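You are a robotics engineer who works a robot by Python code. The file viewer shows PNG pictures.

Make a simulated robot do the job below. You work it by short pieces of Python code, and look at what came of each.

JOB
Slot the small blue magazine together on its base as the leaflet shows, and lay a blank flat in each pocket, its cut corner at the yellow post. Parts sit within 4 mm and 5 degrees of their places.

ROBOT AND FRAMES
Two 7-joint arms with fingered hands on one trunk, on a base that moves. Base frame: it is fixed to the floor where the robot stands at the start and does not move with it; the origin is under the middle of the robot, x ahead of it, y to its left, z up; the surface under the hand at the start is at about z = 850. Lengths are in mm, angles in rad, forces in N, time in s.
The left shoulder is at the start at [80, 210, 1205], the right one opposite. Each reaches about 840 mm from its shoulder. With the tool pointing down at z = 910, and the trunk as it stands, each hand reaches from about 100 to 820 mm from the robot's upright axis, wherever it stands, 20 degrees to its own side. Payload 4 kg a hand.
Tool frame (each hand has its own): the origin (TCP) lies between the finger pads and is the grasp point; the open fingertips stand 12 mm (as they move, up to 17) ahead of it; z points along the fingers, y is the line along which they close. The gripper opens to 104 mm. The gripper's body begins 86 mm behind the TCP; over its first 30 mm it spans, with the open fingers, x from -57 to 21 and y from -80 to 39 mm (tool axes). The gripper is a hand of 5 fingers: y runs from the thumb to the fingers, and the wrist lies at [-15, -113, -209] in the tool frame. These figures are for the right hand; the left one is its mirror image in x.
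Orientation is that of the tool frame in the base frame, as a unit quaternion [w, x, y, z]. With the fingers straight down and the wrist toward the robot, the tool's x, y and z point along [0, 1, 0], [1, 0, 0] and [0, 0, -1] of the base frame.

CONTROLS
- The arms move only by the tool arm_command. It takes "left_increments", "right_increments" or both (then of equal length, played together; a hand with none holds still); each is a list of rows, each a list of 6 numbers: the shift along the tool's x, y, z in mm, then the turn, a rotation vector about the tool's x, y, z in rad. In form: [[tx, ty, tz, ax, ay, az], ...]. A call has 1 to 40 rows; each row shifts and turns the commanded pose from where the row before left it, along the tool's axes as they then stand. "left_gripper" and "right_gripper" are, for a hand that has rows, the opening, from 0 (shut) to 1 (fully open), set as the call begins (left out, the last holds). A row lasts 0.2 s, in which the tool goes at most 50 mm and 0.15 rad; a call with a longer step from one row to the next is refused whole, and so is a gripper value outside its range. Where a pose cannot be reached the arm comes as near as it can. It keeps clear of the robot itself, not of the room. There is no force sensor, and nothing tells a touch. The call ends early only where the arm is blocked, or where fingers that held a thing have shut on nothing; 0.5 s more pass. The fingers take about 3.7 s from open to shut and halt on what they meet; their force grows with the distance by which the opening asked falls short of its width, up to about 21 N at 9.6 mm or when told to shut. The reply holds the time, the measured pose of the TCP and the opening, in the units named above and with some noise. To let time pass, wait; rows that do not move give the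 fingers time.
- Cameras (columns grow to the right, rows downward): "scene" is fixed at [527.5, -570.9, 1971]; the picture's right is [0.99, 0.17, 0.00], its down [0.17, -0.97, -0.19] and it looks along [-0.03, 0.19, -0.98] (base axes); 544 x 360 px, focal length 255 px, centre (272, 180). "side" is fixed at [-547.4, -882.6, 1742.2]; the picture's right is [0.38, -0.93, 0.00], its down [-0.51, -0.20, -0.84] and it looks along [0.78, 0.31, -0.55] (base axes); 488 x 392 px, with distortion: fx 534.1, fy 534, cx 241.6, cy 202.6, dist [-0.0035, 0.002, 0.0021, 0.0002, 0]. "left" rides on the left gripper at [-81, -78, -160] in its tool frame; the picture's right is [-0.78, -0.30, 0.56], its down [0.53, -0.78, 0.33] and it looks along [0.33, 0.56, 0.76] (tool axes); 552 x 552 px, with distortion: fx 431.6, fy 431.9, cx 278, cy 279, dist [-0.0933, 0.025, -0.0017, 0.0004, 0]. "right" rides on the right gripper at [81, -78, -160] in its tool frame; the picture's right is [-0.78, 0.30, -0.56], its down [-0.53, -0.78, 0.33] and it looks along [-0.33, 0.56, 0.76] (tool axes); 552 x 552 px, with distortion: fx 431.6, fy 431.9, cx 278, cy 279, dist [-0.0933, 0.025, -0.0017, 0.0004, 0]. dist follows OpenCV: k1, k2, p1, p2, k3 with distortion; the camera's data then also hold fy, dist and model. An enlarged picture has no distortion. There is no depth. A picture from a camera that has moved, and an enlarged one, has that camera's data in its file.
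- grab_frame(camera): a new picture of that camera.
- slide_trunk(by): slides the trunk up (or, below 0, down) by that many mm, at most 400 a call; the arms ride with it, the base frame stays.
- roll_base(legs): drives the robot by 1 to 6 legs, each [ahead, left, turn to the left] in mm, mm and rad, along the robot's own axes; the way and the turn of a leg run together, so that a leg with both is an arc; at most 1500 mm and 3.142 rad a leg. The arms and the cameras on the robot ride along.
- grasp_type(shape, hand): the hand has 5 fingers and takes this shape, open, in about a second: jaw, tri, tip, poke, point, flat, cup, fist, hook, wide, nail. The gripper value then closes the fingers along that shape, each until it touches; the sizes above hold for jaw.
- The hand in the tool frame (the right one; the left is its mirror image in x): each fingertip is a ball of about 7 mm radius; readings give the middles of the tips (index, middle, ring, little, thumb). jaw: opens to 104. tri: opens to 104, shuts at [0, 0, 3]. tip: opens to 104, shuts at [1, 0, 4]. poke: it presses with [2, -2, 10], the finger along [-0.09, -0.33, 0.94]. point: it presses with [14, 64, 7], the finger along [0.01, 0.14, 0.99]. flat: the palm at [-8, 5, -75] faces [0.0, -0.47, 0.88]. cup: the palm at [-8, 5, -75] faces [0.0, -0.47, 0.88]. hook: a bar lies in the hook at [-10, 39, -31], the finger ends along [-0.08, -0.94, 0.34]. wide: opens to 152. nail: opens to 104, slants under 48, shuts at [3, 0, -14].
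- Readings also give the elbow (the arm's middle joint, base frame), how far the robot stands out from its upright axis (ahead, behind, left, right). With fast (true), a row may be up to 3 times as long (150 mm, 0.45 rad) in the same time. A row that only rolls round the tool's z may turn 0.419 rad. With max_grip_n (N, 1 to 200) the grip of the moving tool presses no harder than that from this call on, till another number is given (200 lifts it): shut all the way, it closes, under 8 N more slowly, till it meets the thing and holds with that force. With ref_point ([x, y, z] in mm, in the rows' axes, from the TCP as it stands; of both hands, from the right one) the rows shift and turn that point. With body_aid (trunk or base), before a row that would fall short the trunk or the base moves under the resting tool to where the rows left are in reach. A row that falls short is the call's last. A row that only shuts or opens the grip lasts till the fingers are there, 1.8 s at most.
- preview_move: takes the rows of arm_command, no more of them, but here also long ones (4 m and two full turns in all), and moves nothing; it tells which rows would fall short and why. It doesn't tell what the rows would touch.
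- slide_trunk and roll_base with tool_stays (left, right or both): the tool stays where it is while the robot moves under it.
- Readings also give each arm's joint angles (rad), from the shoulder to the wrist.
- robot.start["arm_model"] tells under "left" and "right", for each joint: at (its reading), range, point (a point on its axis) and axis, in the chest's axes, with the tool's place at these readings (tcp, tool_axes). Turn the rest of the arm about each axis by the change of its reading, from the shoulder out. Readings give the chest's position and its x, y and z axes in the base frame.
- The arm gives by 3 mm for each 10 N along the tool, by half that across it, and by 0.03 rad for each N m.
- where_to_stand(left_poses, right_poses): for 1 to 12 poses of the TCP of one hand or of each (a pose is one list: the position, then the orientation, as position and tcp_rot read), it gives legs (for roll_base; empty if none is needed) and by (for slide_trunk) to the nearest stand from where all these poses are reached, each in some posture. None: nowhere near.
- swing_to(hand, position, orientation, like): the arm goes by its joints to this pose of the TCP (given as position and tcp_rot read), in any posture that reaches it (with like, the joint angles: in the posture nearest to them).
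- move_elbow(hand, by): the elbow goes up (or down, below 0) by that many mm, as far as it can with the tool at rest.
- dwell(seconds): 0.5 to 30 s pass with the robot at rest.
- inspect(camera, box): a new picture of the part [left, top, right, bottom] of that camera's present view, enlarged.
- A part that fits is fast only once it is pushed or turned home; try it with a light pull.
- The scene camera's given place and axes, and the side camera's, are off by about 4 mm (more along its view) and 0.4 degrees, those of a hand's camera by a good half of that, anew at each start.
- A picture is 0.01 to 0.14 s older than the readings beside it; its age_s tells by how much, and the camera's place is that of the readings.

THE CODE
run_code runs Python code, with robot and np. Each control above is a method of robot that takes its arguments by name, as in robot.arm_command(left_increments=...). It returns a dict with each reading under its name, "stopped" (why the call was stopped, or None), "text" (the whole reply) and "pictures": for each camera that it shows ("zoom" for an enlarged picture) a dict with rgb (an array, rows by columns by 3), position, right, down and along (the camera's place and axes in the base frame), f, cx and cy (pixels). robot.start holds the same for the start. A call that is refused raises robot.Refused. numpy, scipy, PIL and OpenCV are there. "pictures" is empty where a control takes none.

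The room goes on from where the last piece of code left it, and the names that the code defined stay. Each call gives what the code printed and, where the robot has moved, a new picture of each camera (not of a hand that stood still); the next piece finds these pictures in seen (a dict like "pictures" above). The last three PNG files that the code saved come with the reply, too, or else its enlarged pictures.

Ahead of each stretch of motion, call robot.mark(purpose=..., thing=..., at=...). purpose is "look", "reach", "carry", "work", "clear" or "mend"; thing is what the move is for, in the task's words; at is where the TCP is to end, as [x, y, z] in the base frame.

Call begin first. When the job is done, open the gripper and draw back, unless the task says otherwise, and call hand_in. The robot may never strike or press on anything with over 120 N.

Request:
begin()

```text
The code runs in /workdir/runs/start0.
clock: 0.0
left_position: [551.6, -58.3, 1132.9]
left_tcp_rot: [-0.002, 0.707, 0.707, 0.0]
left_opening: 103.6
left_shape: jaw
left_fingertips: [[-5.7, 58.5, 2.6], [11.3, 59.9, 3.9], [28.1, 59.9, -0.5], [42.3, 57.0, -19.1], [0.0, -59.3, 2.1]]
left_joint angles: [-0.497, 1.25, -0.194, 1.281, -0.185, -1.974, 0.49]
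left_elbow: [325.4, 80.9, 1092.7]
right_position: [338.3, -487.0, 1132.9]
right_tcp_rot: [-0.001, 0.707, 0.707, 0.0]
right_opening: 103.6
right_shape: jaw
right_fingertips: [[5.8, 58.3, 3.2], [-11.2, 59.1, 4.2], [-28.6, 58.3, 0.3], [-42.9, 57.0, -18.8], [0.3, -59.5, 1.9]]
right_joint angles: [1.508, 1.185, -0.473, 1.761, 1.279, -2.014, -0.14]
right_elbow: [87.0, -482.6, 1074.1]
trunk travel left (down, up): [-580.0, 260.0]
robot x, y, heading: [1.0, -1.2, -0.0]
stands out: [627.0, 270.0, 295.0, 549.0]
chest position: [3.3, -2.9, 1204.2]
chest axes: [[1.0, 0.0, -0.0022], [0.0, 1.0, 0.0019], [0.0022, -0.0019, 1.0]]
at 0 s; pictures: scene, right, left, side
```

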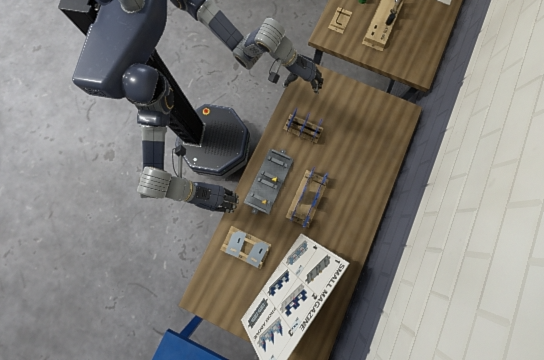

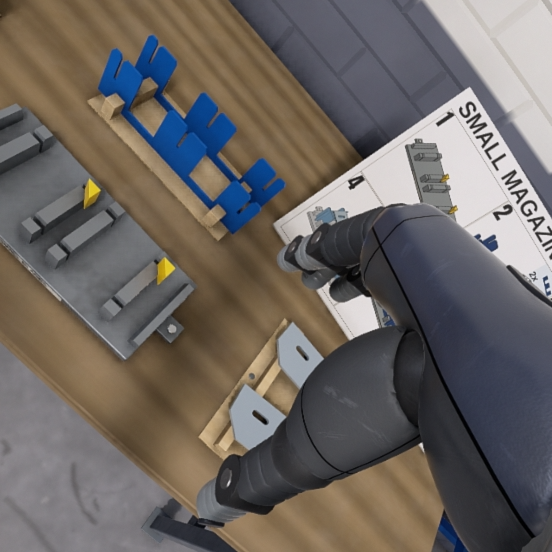

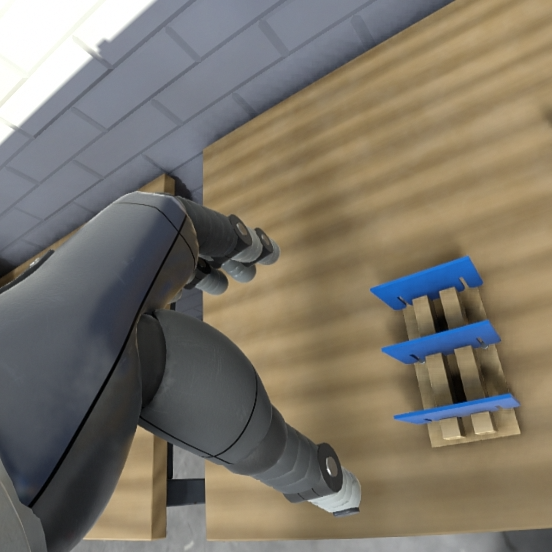

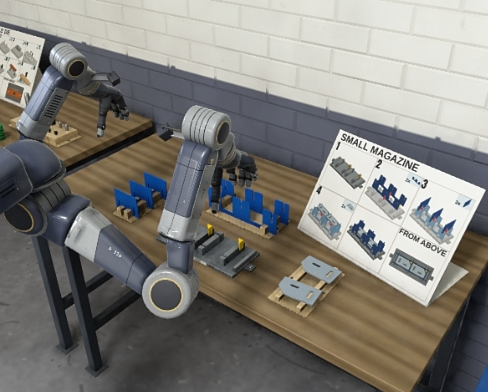

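```python
from PIL import Image
def sv(p,name):
    Image.fromarray(np.asarray(p['rgb']).astype(np.uint8)).save(name)
r=robot.inspect(camera='side',box=[295,120,475,310]); z1=r['pictures']['zoom']; sv(z1,'a.png'); print(z1['rgb'].shape,{k:v for k,v in z1.items() if k!='rgb'})
r=robot.inspect(camera='scene',box=[235,225,360,360]); z2=r['pictures']['zoom']; sv(z2,'b.png')
r=robot.inspect(camera='scene',box=[210,95,350,275]); z3=r['pictures']['zoom']; sv(z3,'c.png')
print(robot.start.keys()); print(robot.start['arm_model'])
```

```text
(392, 488, 3) {'position': array([-547.4, -882.6, 1742.2]), 'right': array([ 0.3753, -0.9269,  0.    ]), 'down': array([-0.5062, -0.2049, -0.8377]), 'along': array([ 0.7765,  0.3144, -0.5461]), 'f': 1099.2, 'cx': -35.5, 'cy': 170.7, 'age_s': 0.08}
dict_keys(['stopped', 'text', 'clock', 'left_position', 'left_tcp_rot', 'left_opening', 'left_shape', 'left_fingertips', 'left_joint angles', 'left_elbow', 'right_position', 'right_tcp_rot', 'right_opening', 'right_shape', 'right_fingertips', 'right_joint angles', 'right_elbow', 'trunk travel left (down, up)', 'robot x, y, heading', 'stands out', 'chest position', 'chest axes', 'pictures', 'arm_model'])
{'left': {'at': [-0.4969, 1.24948, -0.19286, 1.28125, -0.18413, -1.97379, 0.48991], 'range': [[-1.8675, 1.8675], [-1.15192, 2.16421], [-2.56563, 2.56563], [0.03491, 2.56563], [-2.86234, 2.86234], [-2.00713, 2.00713], [-3.00197, 3.00197]], 'point': [[77.1, 212.4, 69.9], [77.3, 212.3, -0.1], [152.4, 171.5, -28.3], [324.2, 82.7, -112.7], [348.5, 48.2, -24.2], [432.1, -39.6, 139.9], [474.4, -39.8, 84.1]], 'axis': [[-0.0022, 0.0019, 1.0], [-0.4767, -0.8791, 0.0006], [-0.8348, 0.4529, 0.313], [-0.5207, -0.8342, -0.1815], [-0.4098, 0.4307, -0.8041], [-0.3747, -0.8832, -0.2821], [-0.6043, 0.0019, 0.7967]],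 'slides': [False, False, False, False, False, False, False], 'tcp': [546.3, -55.1, -69.0], 'tool_axes': [[-0.0002, 1.0, -0.0025], [1.0, 0.0002, 0.0032], [0.0032, -0.0025, -1.0]]}, 'right': {'at': [1.50814, 1.18578, -0.47264, 1.76086, 1.2802, -2.01341, -0.13963], 'range': [[-1.8675, 1.8675], [-1.15192, 2.16421], [-2.56563, 2.56563], [0.03491, 2.56563], [-2.86234, 2.86234], [-2.00713, 2.00713], [-3.00197, 3.00197]], 'point': [[77.1, -207.6, 70.7], [77.3, -207.7, 0.7], [82.6, -291.0, -33.0], [85.5, -479.4, -128.0], [126.1, -471.9, -39.0], [218.7, -497.0, 141.0], [261.0, -497.2, 85.2]], 'axis': [[0.0022, -0.0019, -1.0], [-0.998, -0.0626, -0.0021], [0.0588, -0.9257, -0.3737], [-0.8789, -0.2255, 0.4204], [0.4538, -0.1234, 0.8825], [-0.1108, -0.9905, -0.0815], [0.6047, -0.0021, -0.7965]], 'slides': [False, False, False, False, False, False, False], 'tcp': [332.9, -482.6, -67.9], 'tool_axes': [[0.0, 1.0, -0.0027], [1.0, 0.0, 0.0036], [0.0036, -0.0027, -1.0]]}}
at 0 s; pictures: a.png, b.png, c.png
```

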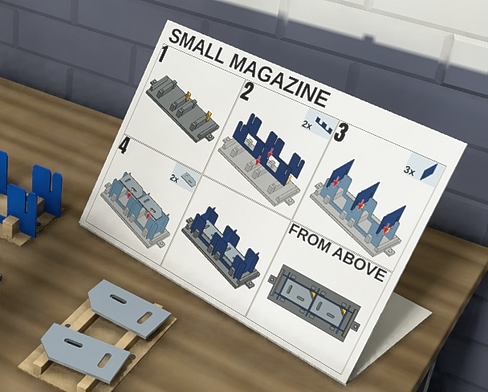

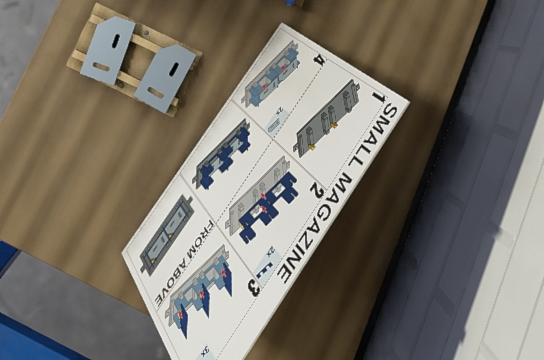

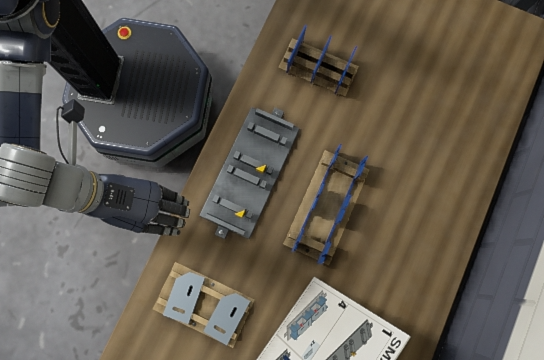

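```python
import cv2
def zoom(cam,box,name=None,up=1):
    r=robot.inspect(camera=cam,box=box); z=r['pictures']['zoom']
    if name:
        im=np.asarray(z['rgb']).astype(np.uint8)
        if up!=1: im=cv2.resize(im,None,fx=up,fy=up,interpolation=cv2.INTER_CUBIC)
        Image.fromarray(im).save(name)
    return z
zoom('side',[318,145,398,209],'a.png',2)
zoom('side',[385,165,465,250],'b.png',2)
zoom('side',[298,190,398,270],'c.png',2)
```

```text
at 0 s; pictures: a.png, b.png, c.png
```

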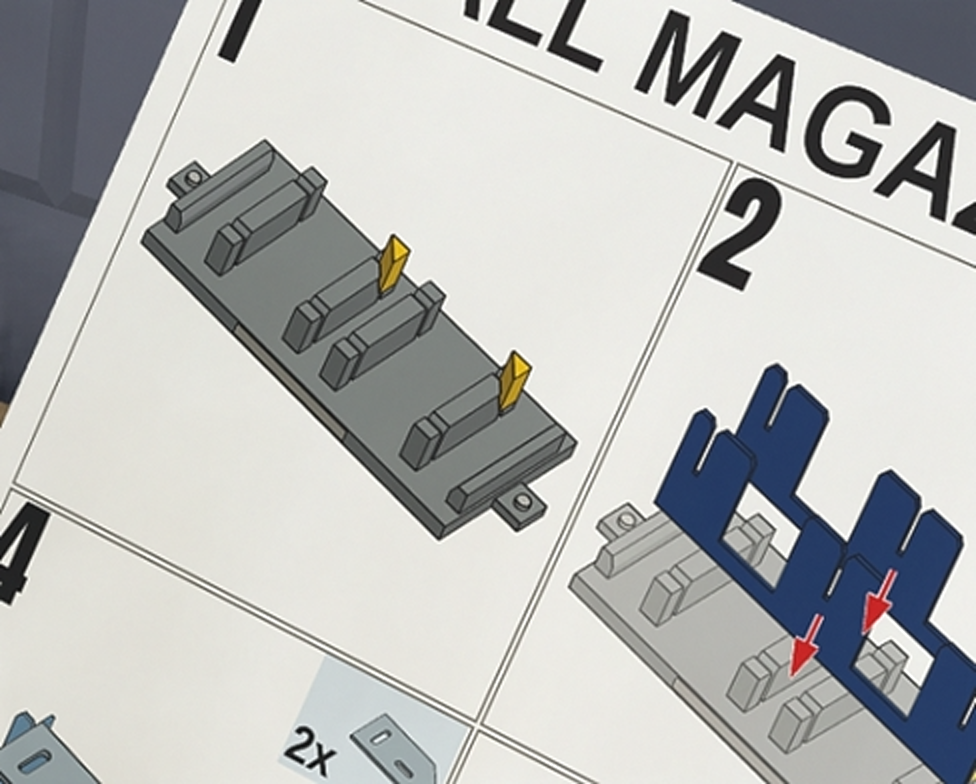

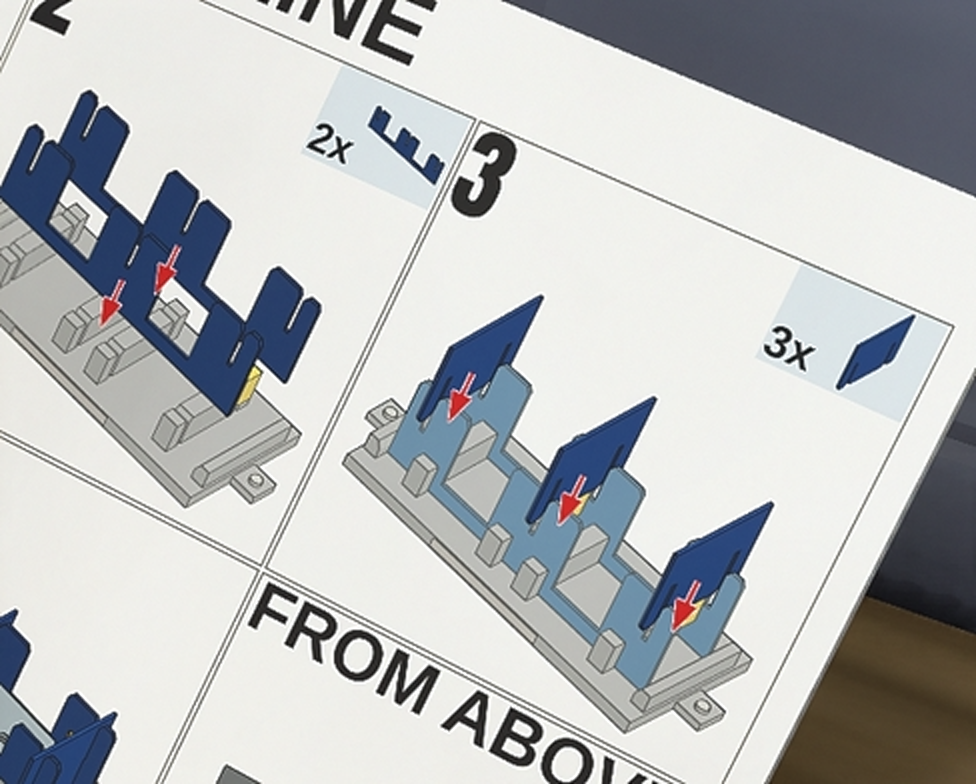

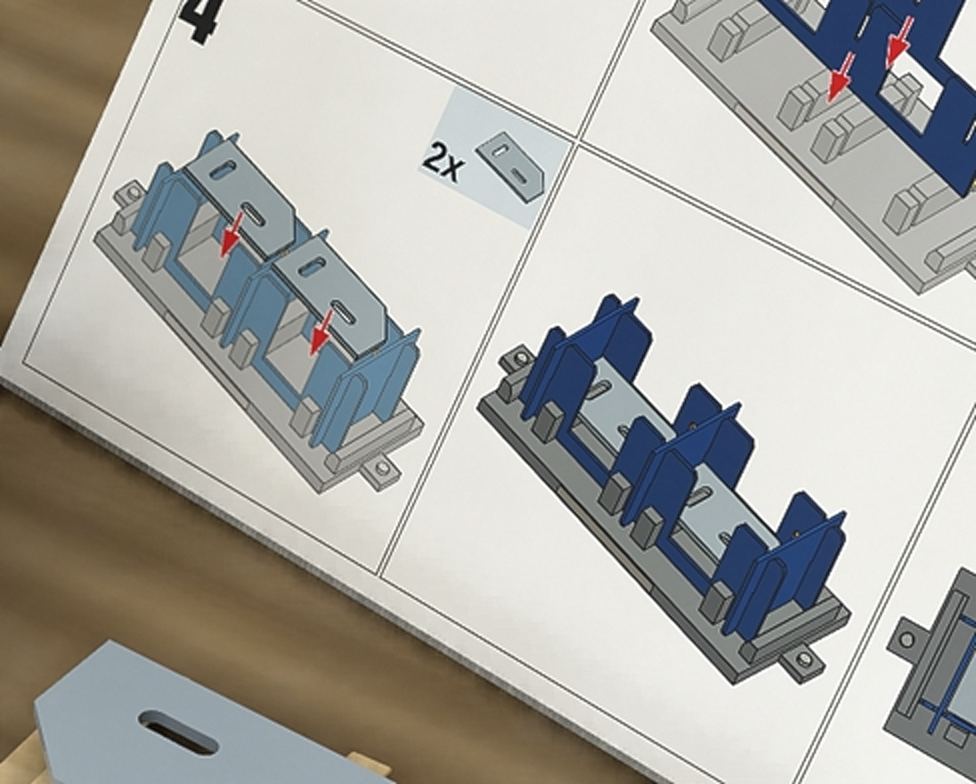

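```python
zoom('side',[375,235,445,291],'a.png',2)
zoom('side',[355,160,425,225],'b.png',2)
zoom('scene',[225,145,325,220],'c.png',2)
```

```text
at 0 s; pictures: a.png, b.png, c.png
```

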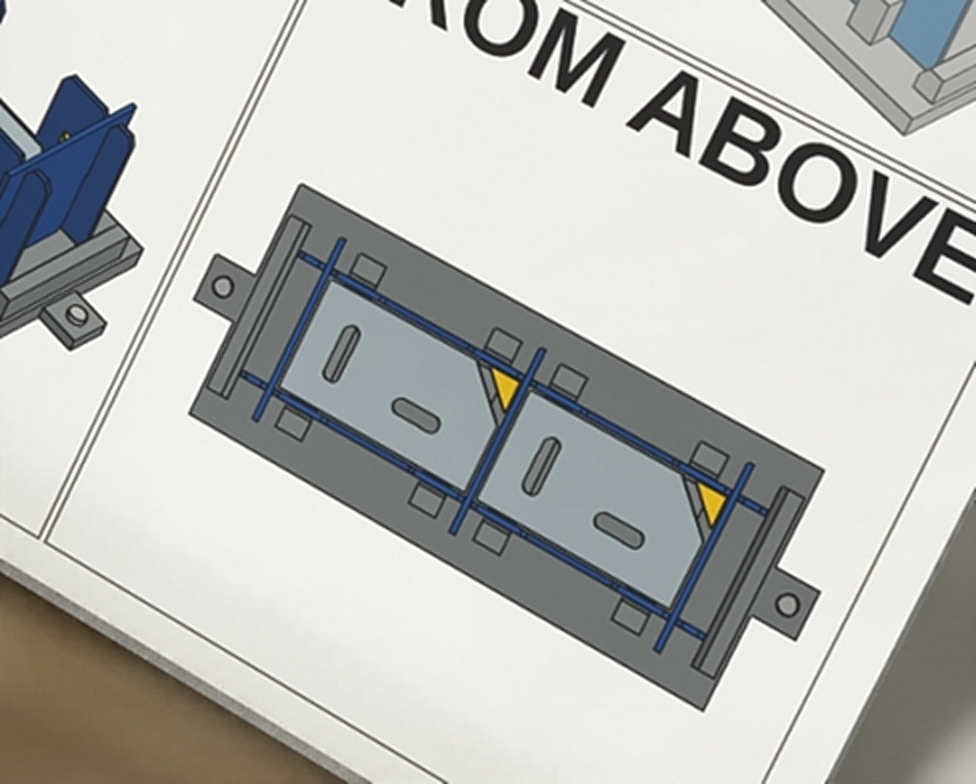

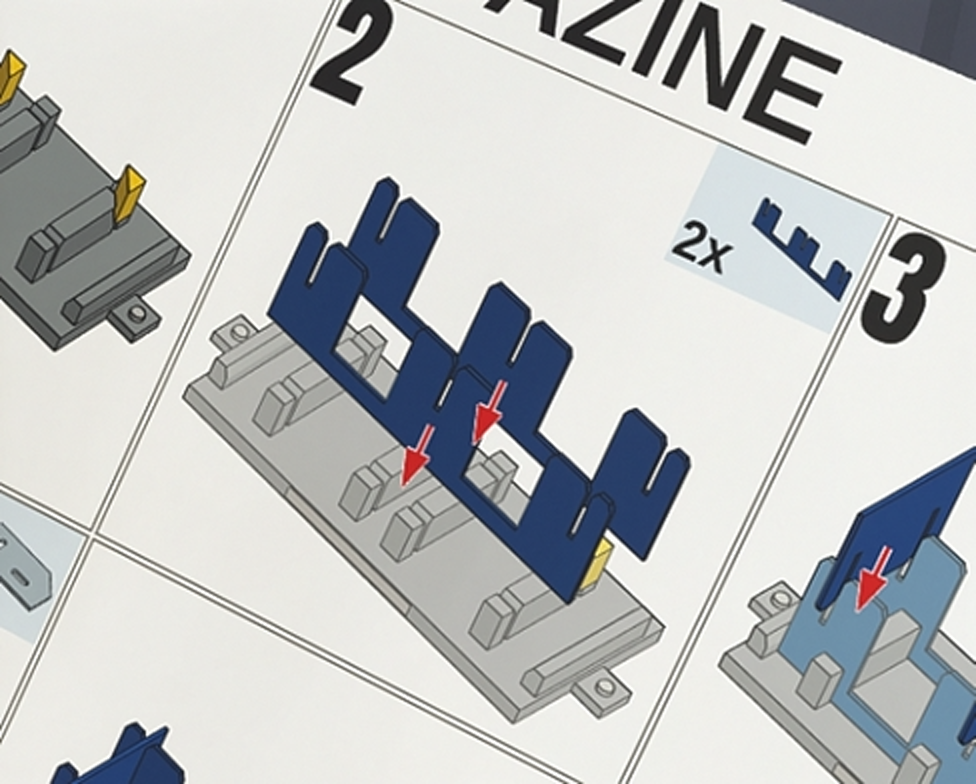

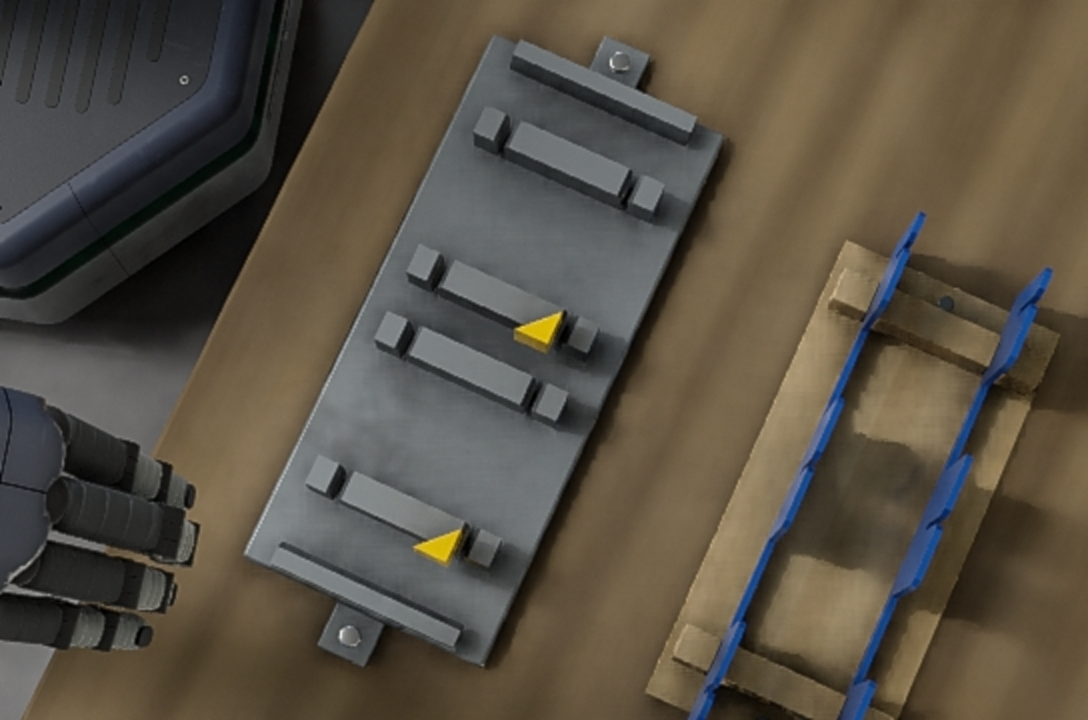

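```python
Z={}
Z['sc_base']=zoom('scene',[228,145,318,217],'a.png',2)
Z['sc_long']=zoom('scene',[265,162,355,234],'b.png',2)
Z['sc_cross']=zoom('scene',[262,97,352,157],'c.png',2)
for k in Z: print(k,{a:b for a,b in Z[k].items() if a!='rgb'})
print({a:b for a,b in robot.start['pictures']['right'].items() if a!='rgb'})
```

```text
sc_base {'position': array([ 527.5, -570.9, 1971. ]), 'right': array([0.9853, 0.1709, 0.    ]), 'down': array([ 0.1677, -0.967 , -0.1919]), 'along': array([-0.0328,  0.1891, -0.9814]), 'f': 1276.3, 'cx': 267.0, 'cy': 175.0, 'age_s': 0.04}
sc_long {'position': array([ 527.5, -570.9, 1971. ]), 'right': array([0.9853, 0.1709, 0.    ]), 'down': array([ 0.1677, -0.967 , -0.1919]), 'along': array([-0.0328,  0.1891, -0.9814]), 'f': 1276.3, 'cx': 82.0, 'cy': 90.0, 'age_s': 0.04}
sc_cross {'position': array([ 527.5, -570.9, 1971. ]), 'right': array([0.9853, 0.1709, 0.    ]), 'down': array([ 0.1677, -0.967 , -0.1919]), 'along': array([-0.0328,  0.1891, -0.9814]), 'f': 1531.6, 'cx': 62.0, 'cy': 498.0, 'age_s': 0.04}
{'position': array([ 259.8, -407.2, 1293.3]), 'right': array([ 0.2981, -0.7755,  0.5565]), 'down': array([-0.7763, -0.5362, -0.3313]), 'along': array([ 0.5553, -0.3332, -0.7619]), 'f': 431.6, 'cx': 278.0, 'cy': 279.0, 'fy': 431.9, 'dist': array([-0.0933,  0.025 , -0.0017,  0.0004,  0.    ]), 'model': 'radial', 'age_s': 0.023}
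at 0 s; pictures: a.png, b.png, c.png
```

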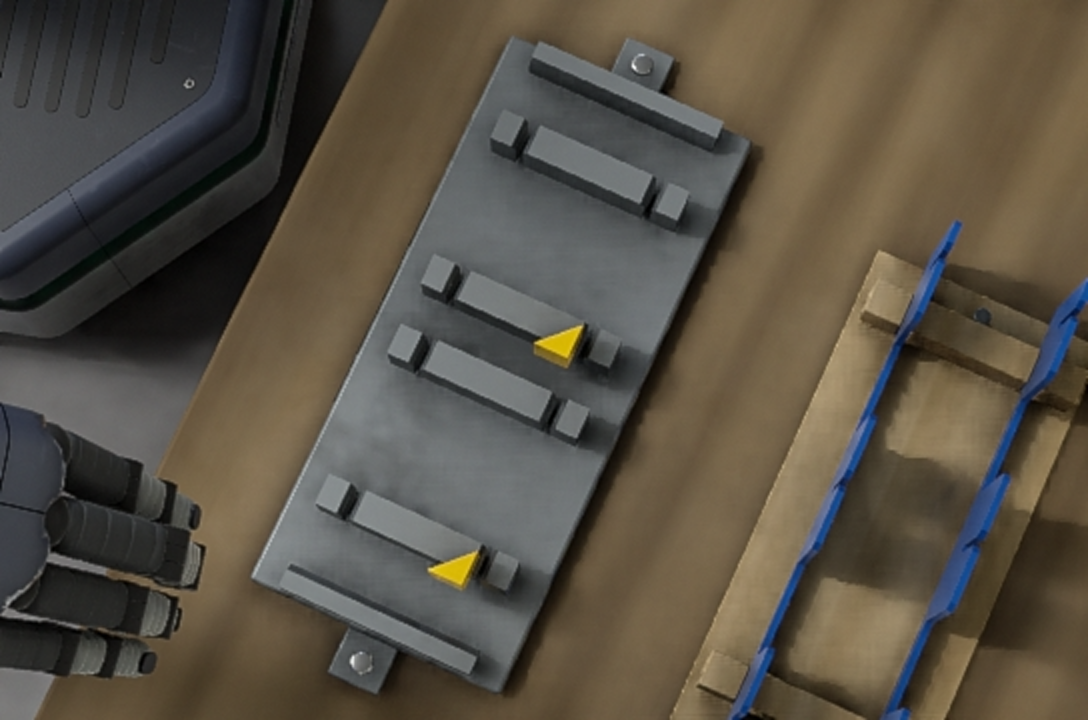

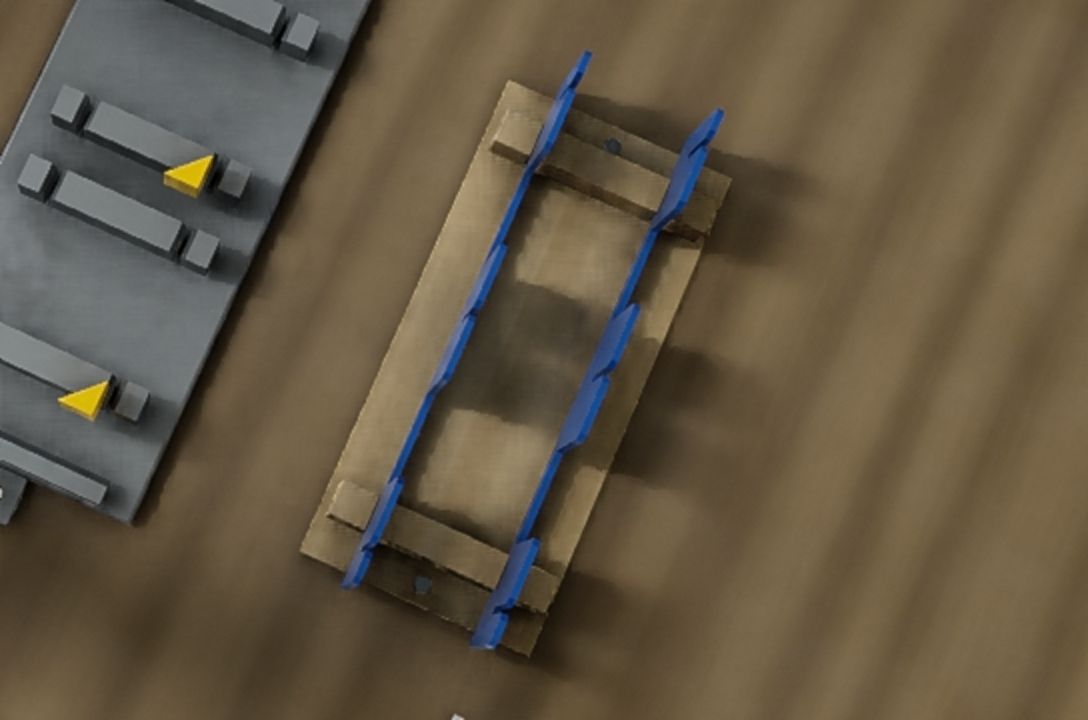

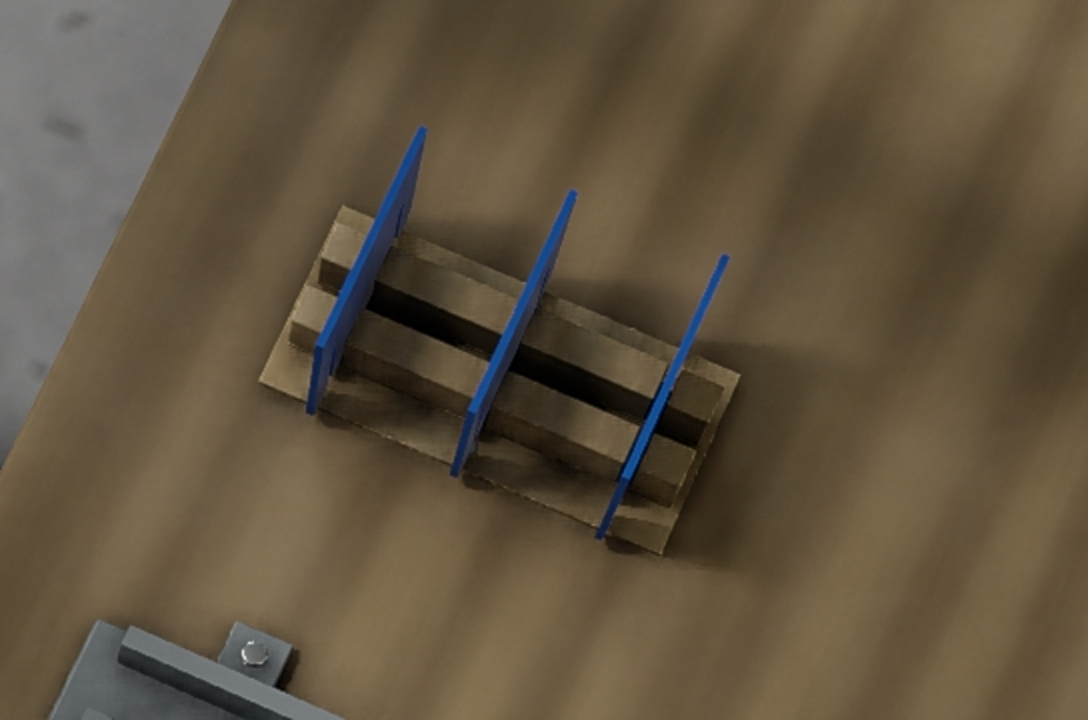

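```python
Z['r_base']=zoom('right',[0,150,220,370],'a.png',2)
Z['r_long']=zoom('right',[75,25,295,245],'b.png',2)
Z['l_cross']=zoom('left',[345,245,552,452],'c.png',2)
for k in ['r_base','r_long','l_cross']: print(k,{a:b for a,b in Z[k].items() if a!='rgb'})
```

```text
r_base {'position': array([ 259.8, -407.2, 1293.3]), 'right': array([ 0.2981, -0.7755,  0.5565]), 'down': array([-0.7763, -0.5362, -0.3313]), 'along': array([ 0.5553, -0.3332, -0.7619]), 'f': 1024.6, 'cx': 689.9, 'cy': 322.3, 'age_s': 0.023}
r_long {'position': array([ 259.8, -407.2, 1293.3]), 'right': array([ 0.2981, -0.7755,  0.5565]), 'down': array([-0.7763, -0.5362, -0.3313]), 'along': array([ 0.5553, -0.3332, -0.7619]), 'f': 1028.2, 'cx': 509.0, 'cy': 632.9, 'age_s': 0.023}
l_cross {'position': array([ 473.9, -138.4, 1293.4]), 'right': array([-0.2961, -0.7752, -0.5579]), 'down': array([-0.7766,  0.5355, -0.3318]), 'along': array([ 0.556 ,  0.335 , -0.7606]), 'f': 1078.3, 'cx': -167.9, 'cy': 91.7, 'age_s': 0.039}
at 0 s; pictures: a.png, b.png, c.png
```

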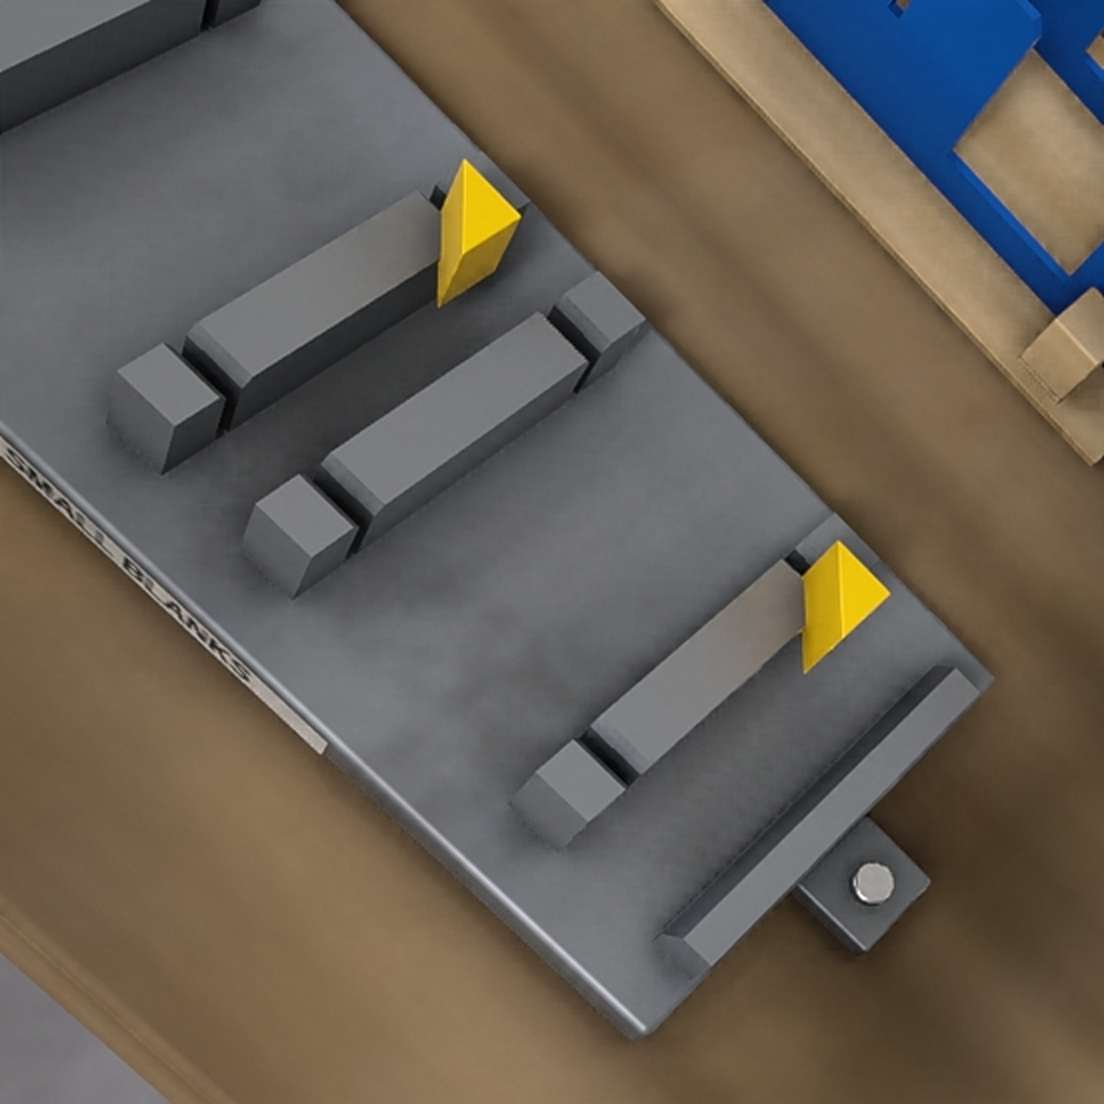

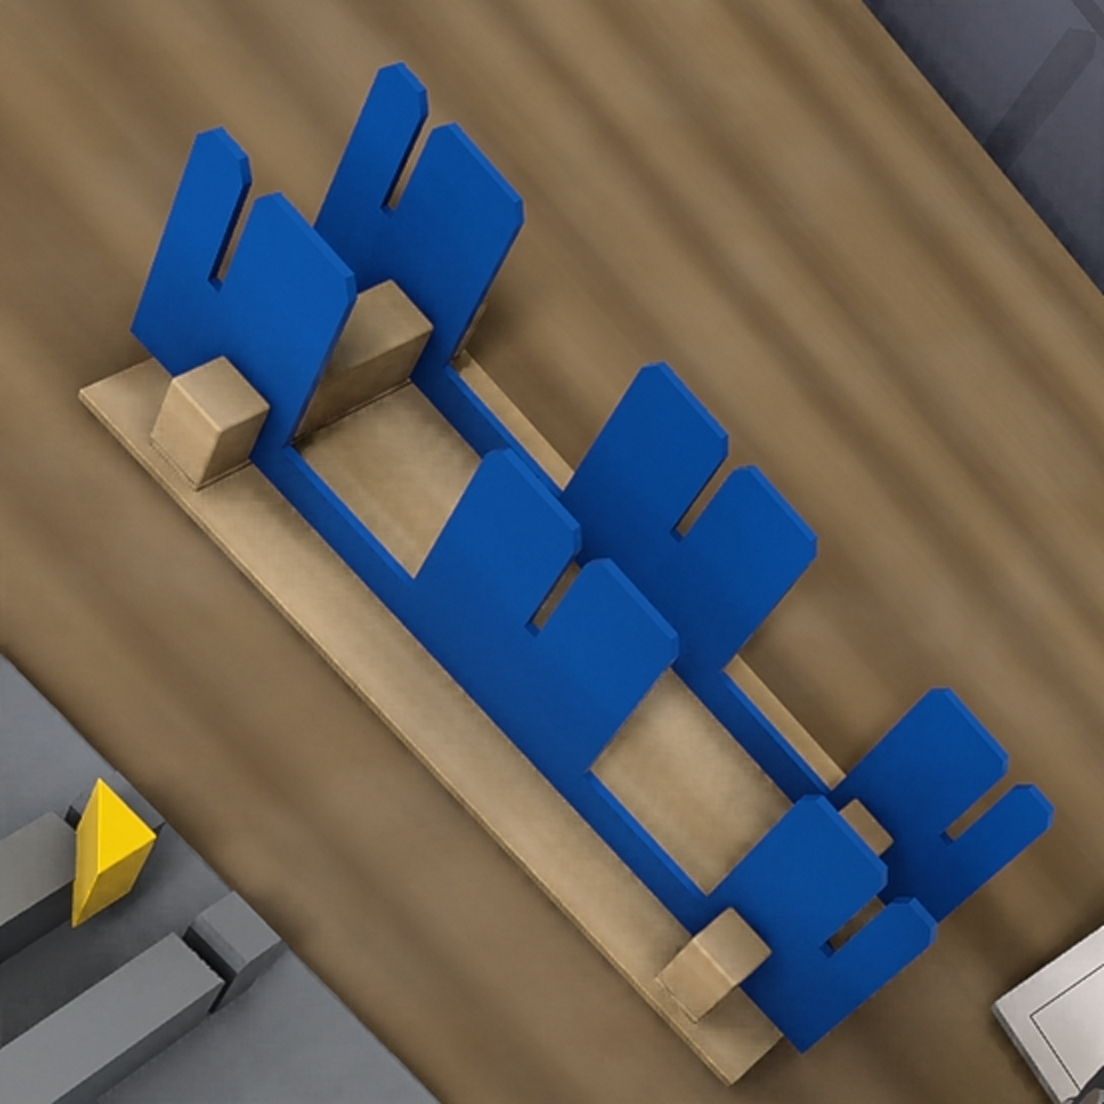

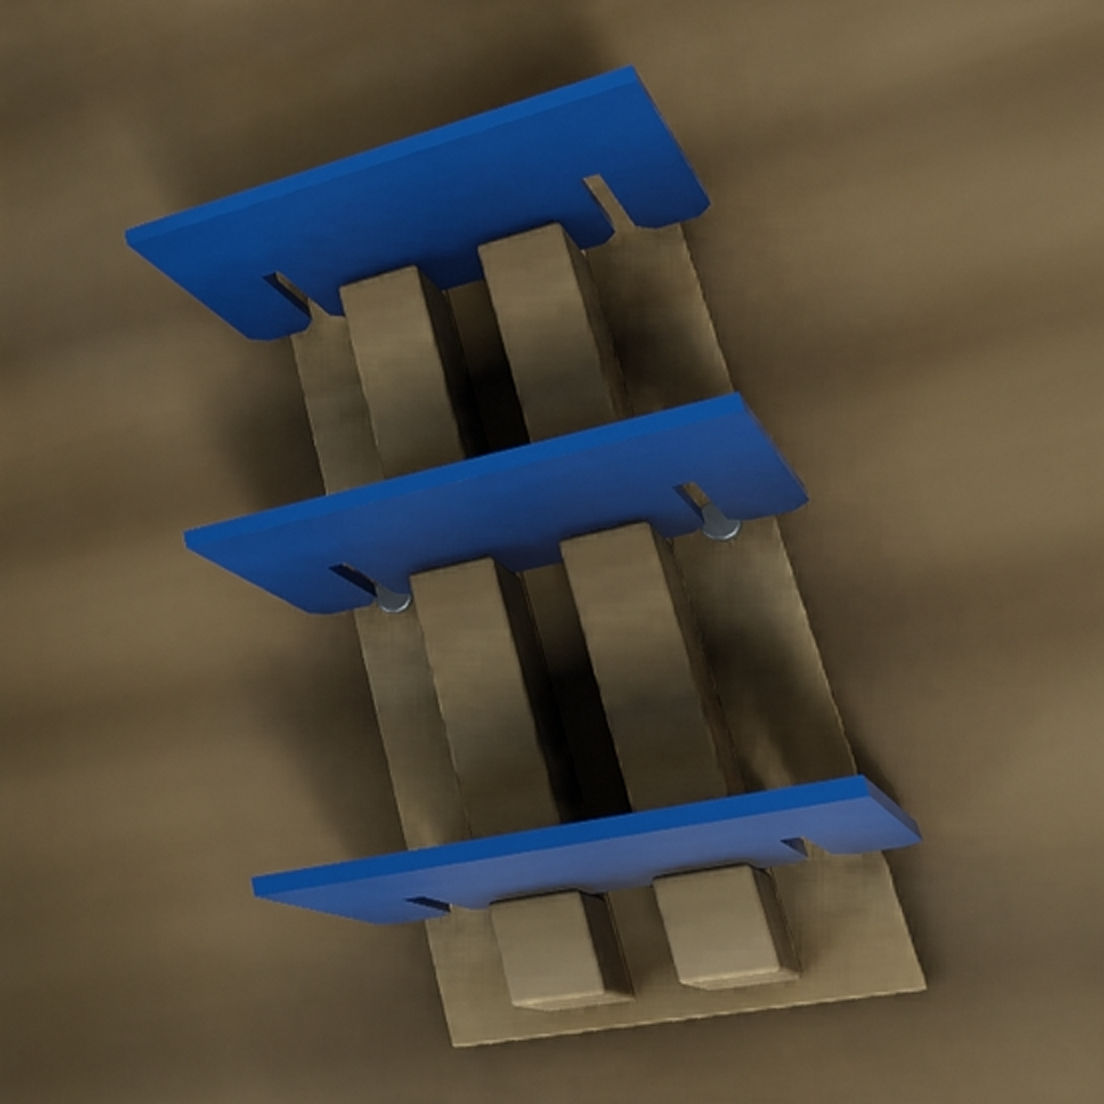

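```python
Z['s_base']=zoom('side',[185,215,267,281],'a.png',2)
Z['s_long']=zoom('side',[200,168,296,245],'b.png',2)
Z['s_cross']=zoom('side',[100,163,182,229],'c.png',2)
```

```text
at 0 s; pictures: a.png, b.png, c.png
```

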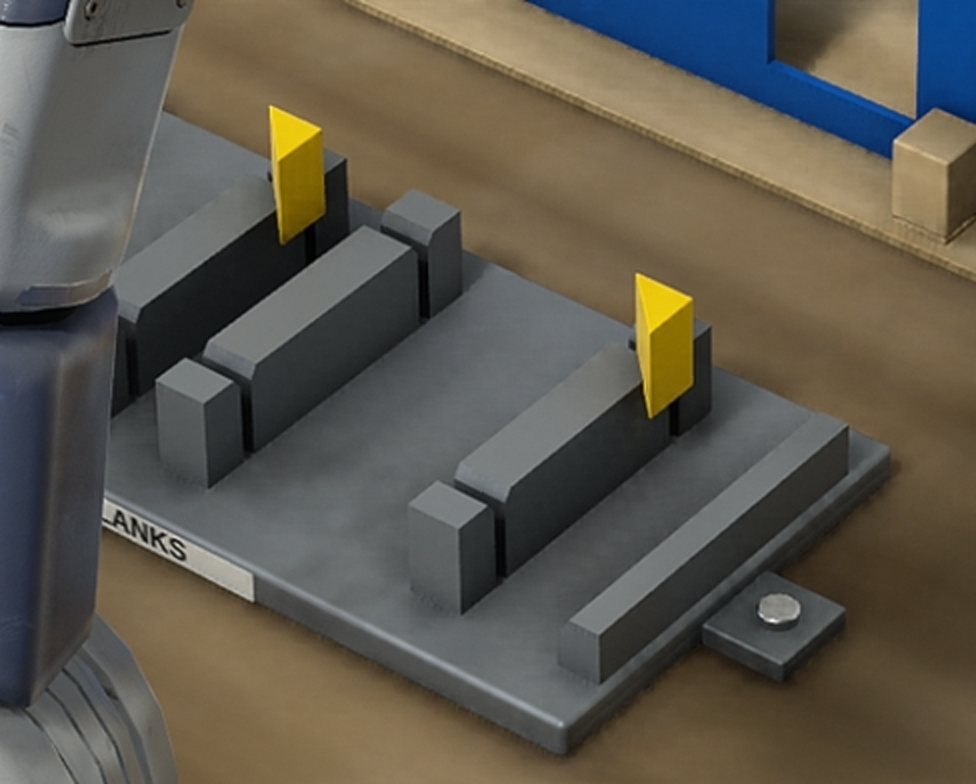

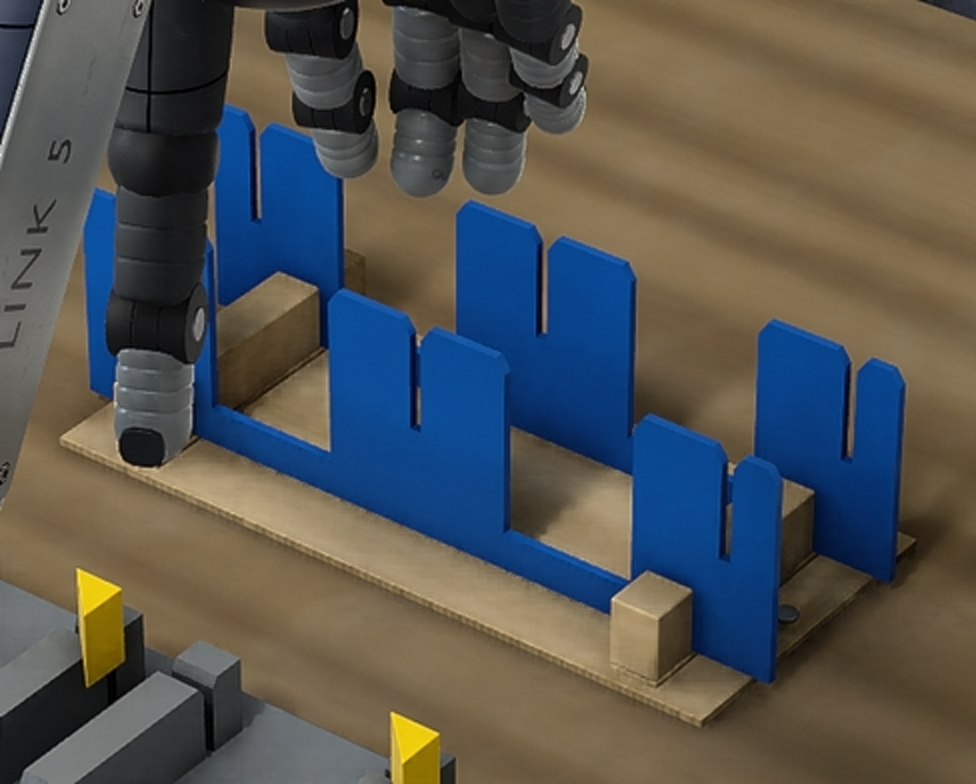

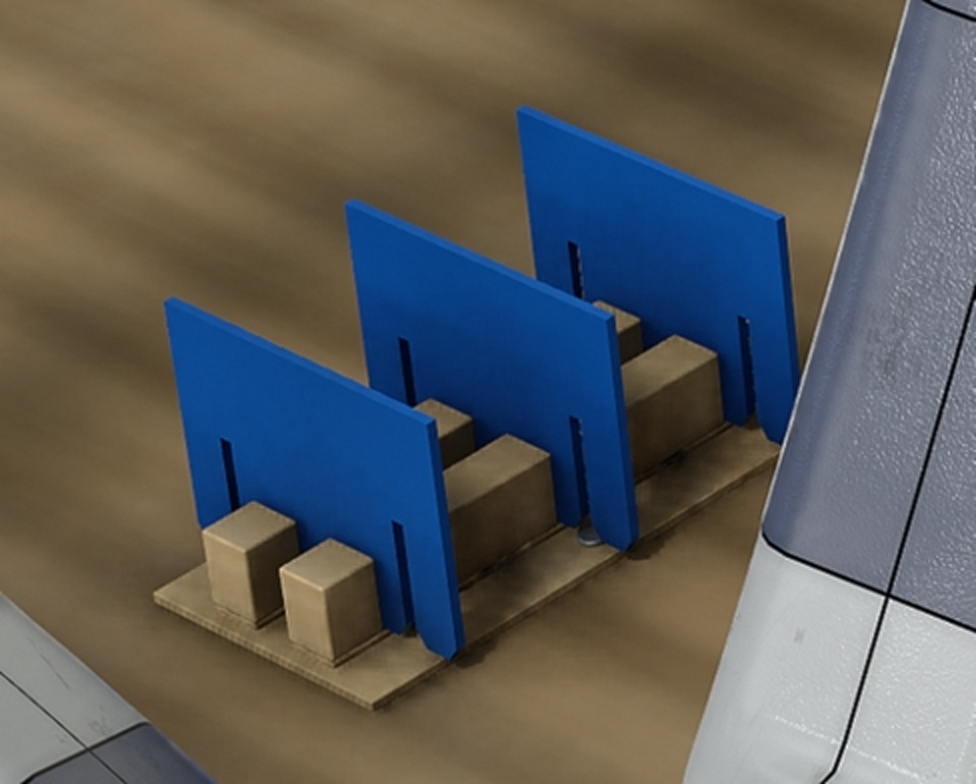

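```python
Z['s_blank']=zoom('side',[264,250,346,316],'a.png',2)
Z['sc_blank']=zoom('scene',[202,217,292,277],'b.png',2)
Z['r_blank']=zoom('right',[185,310,345,470],'c.png',2)
```

```text
at 0 s; pictures: a.png, b.png, c.png
```

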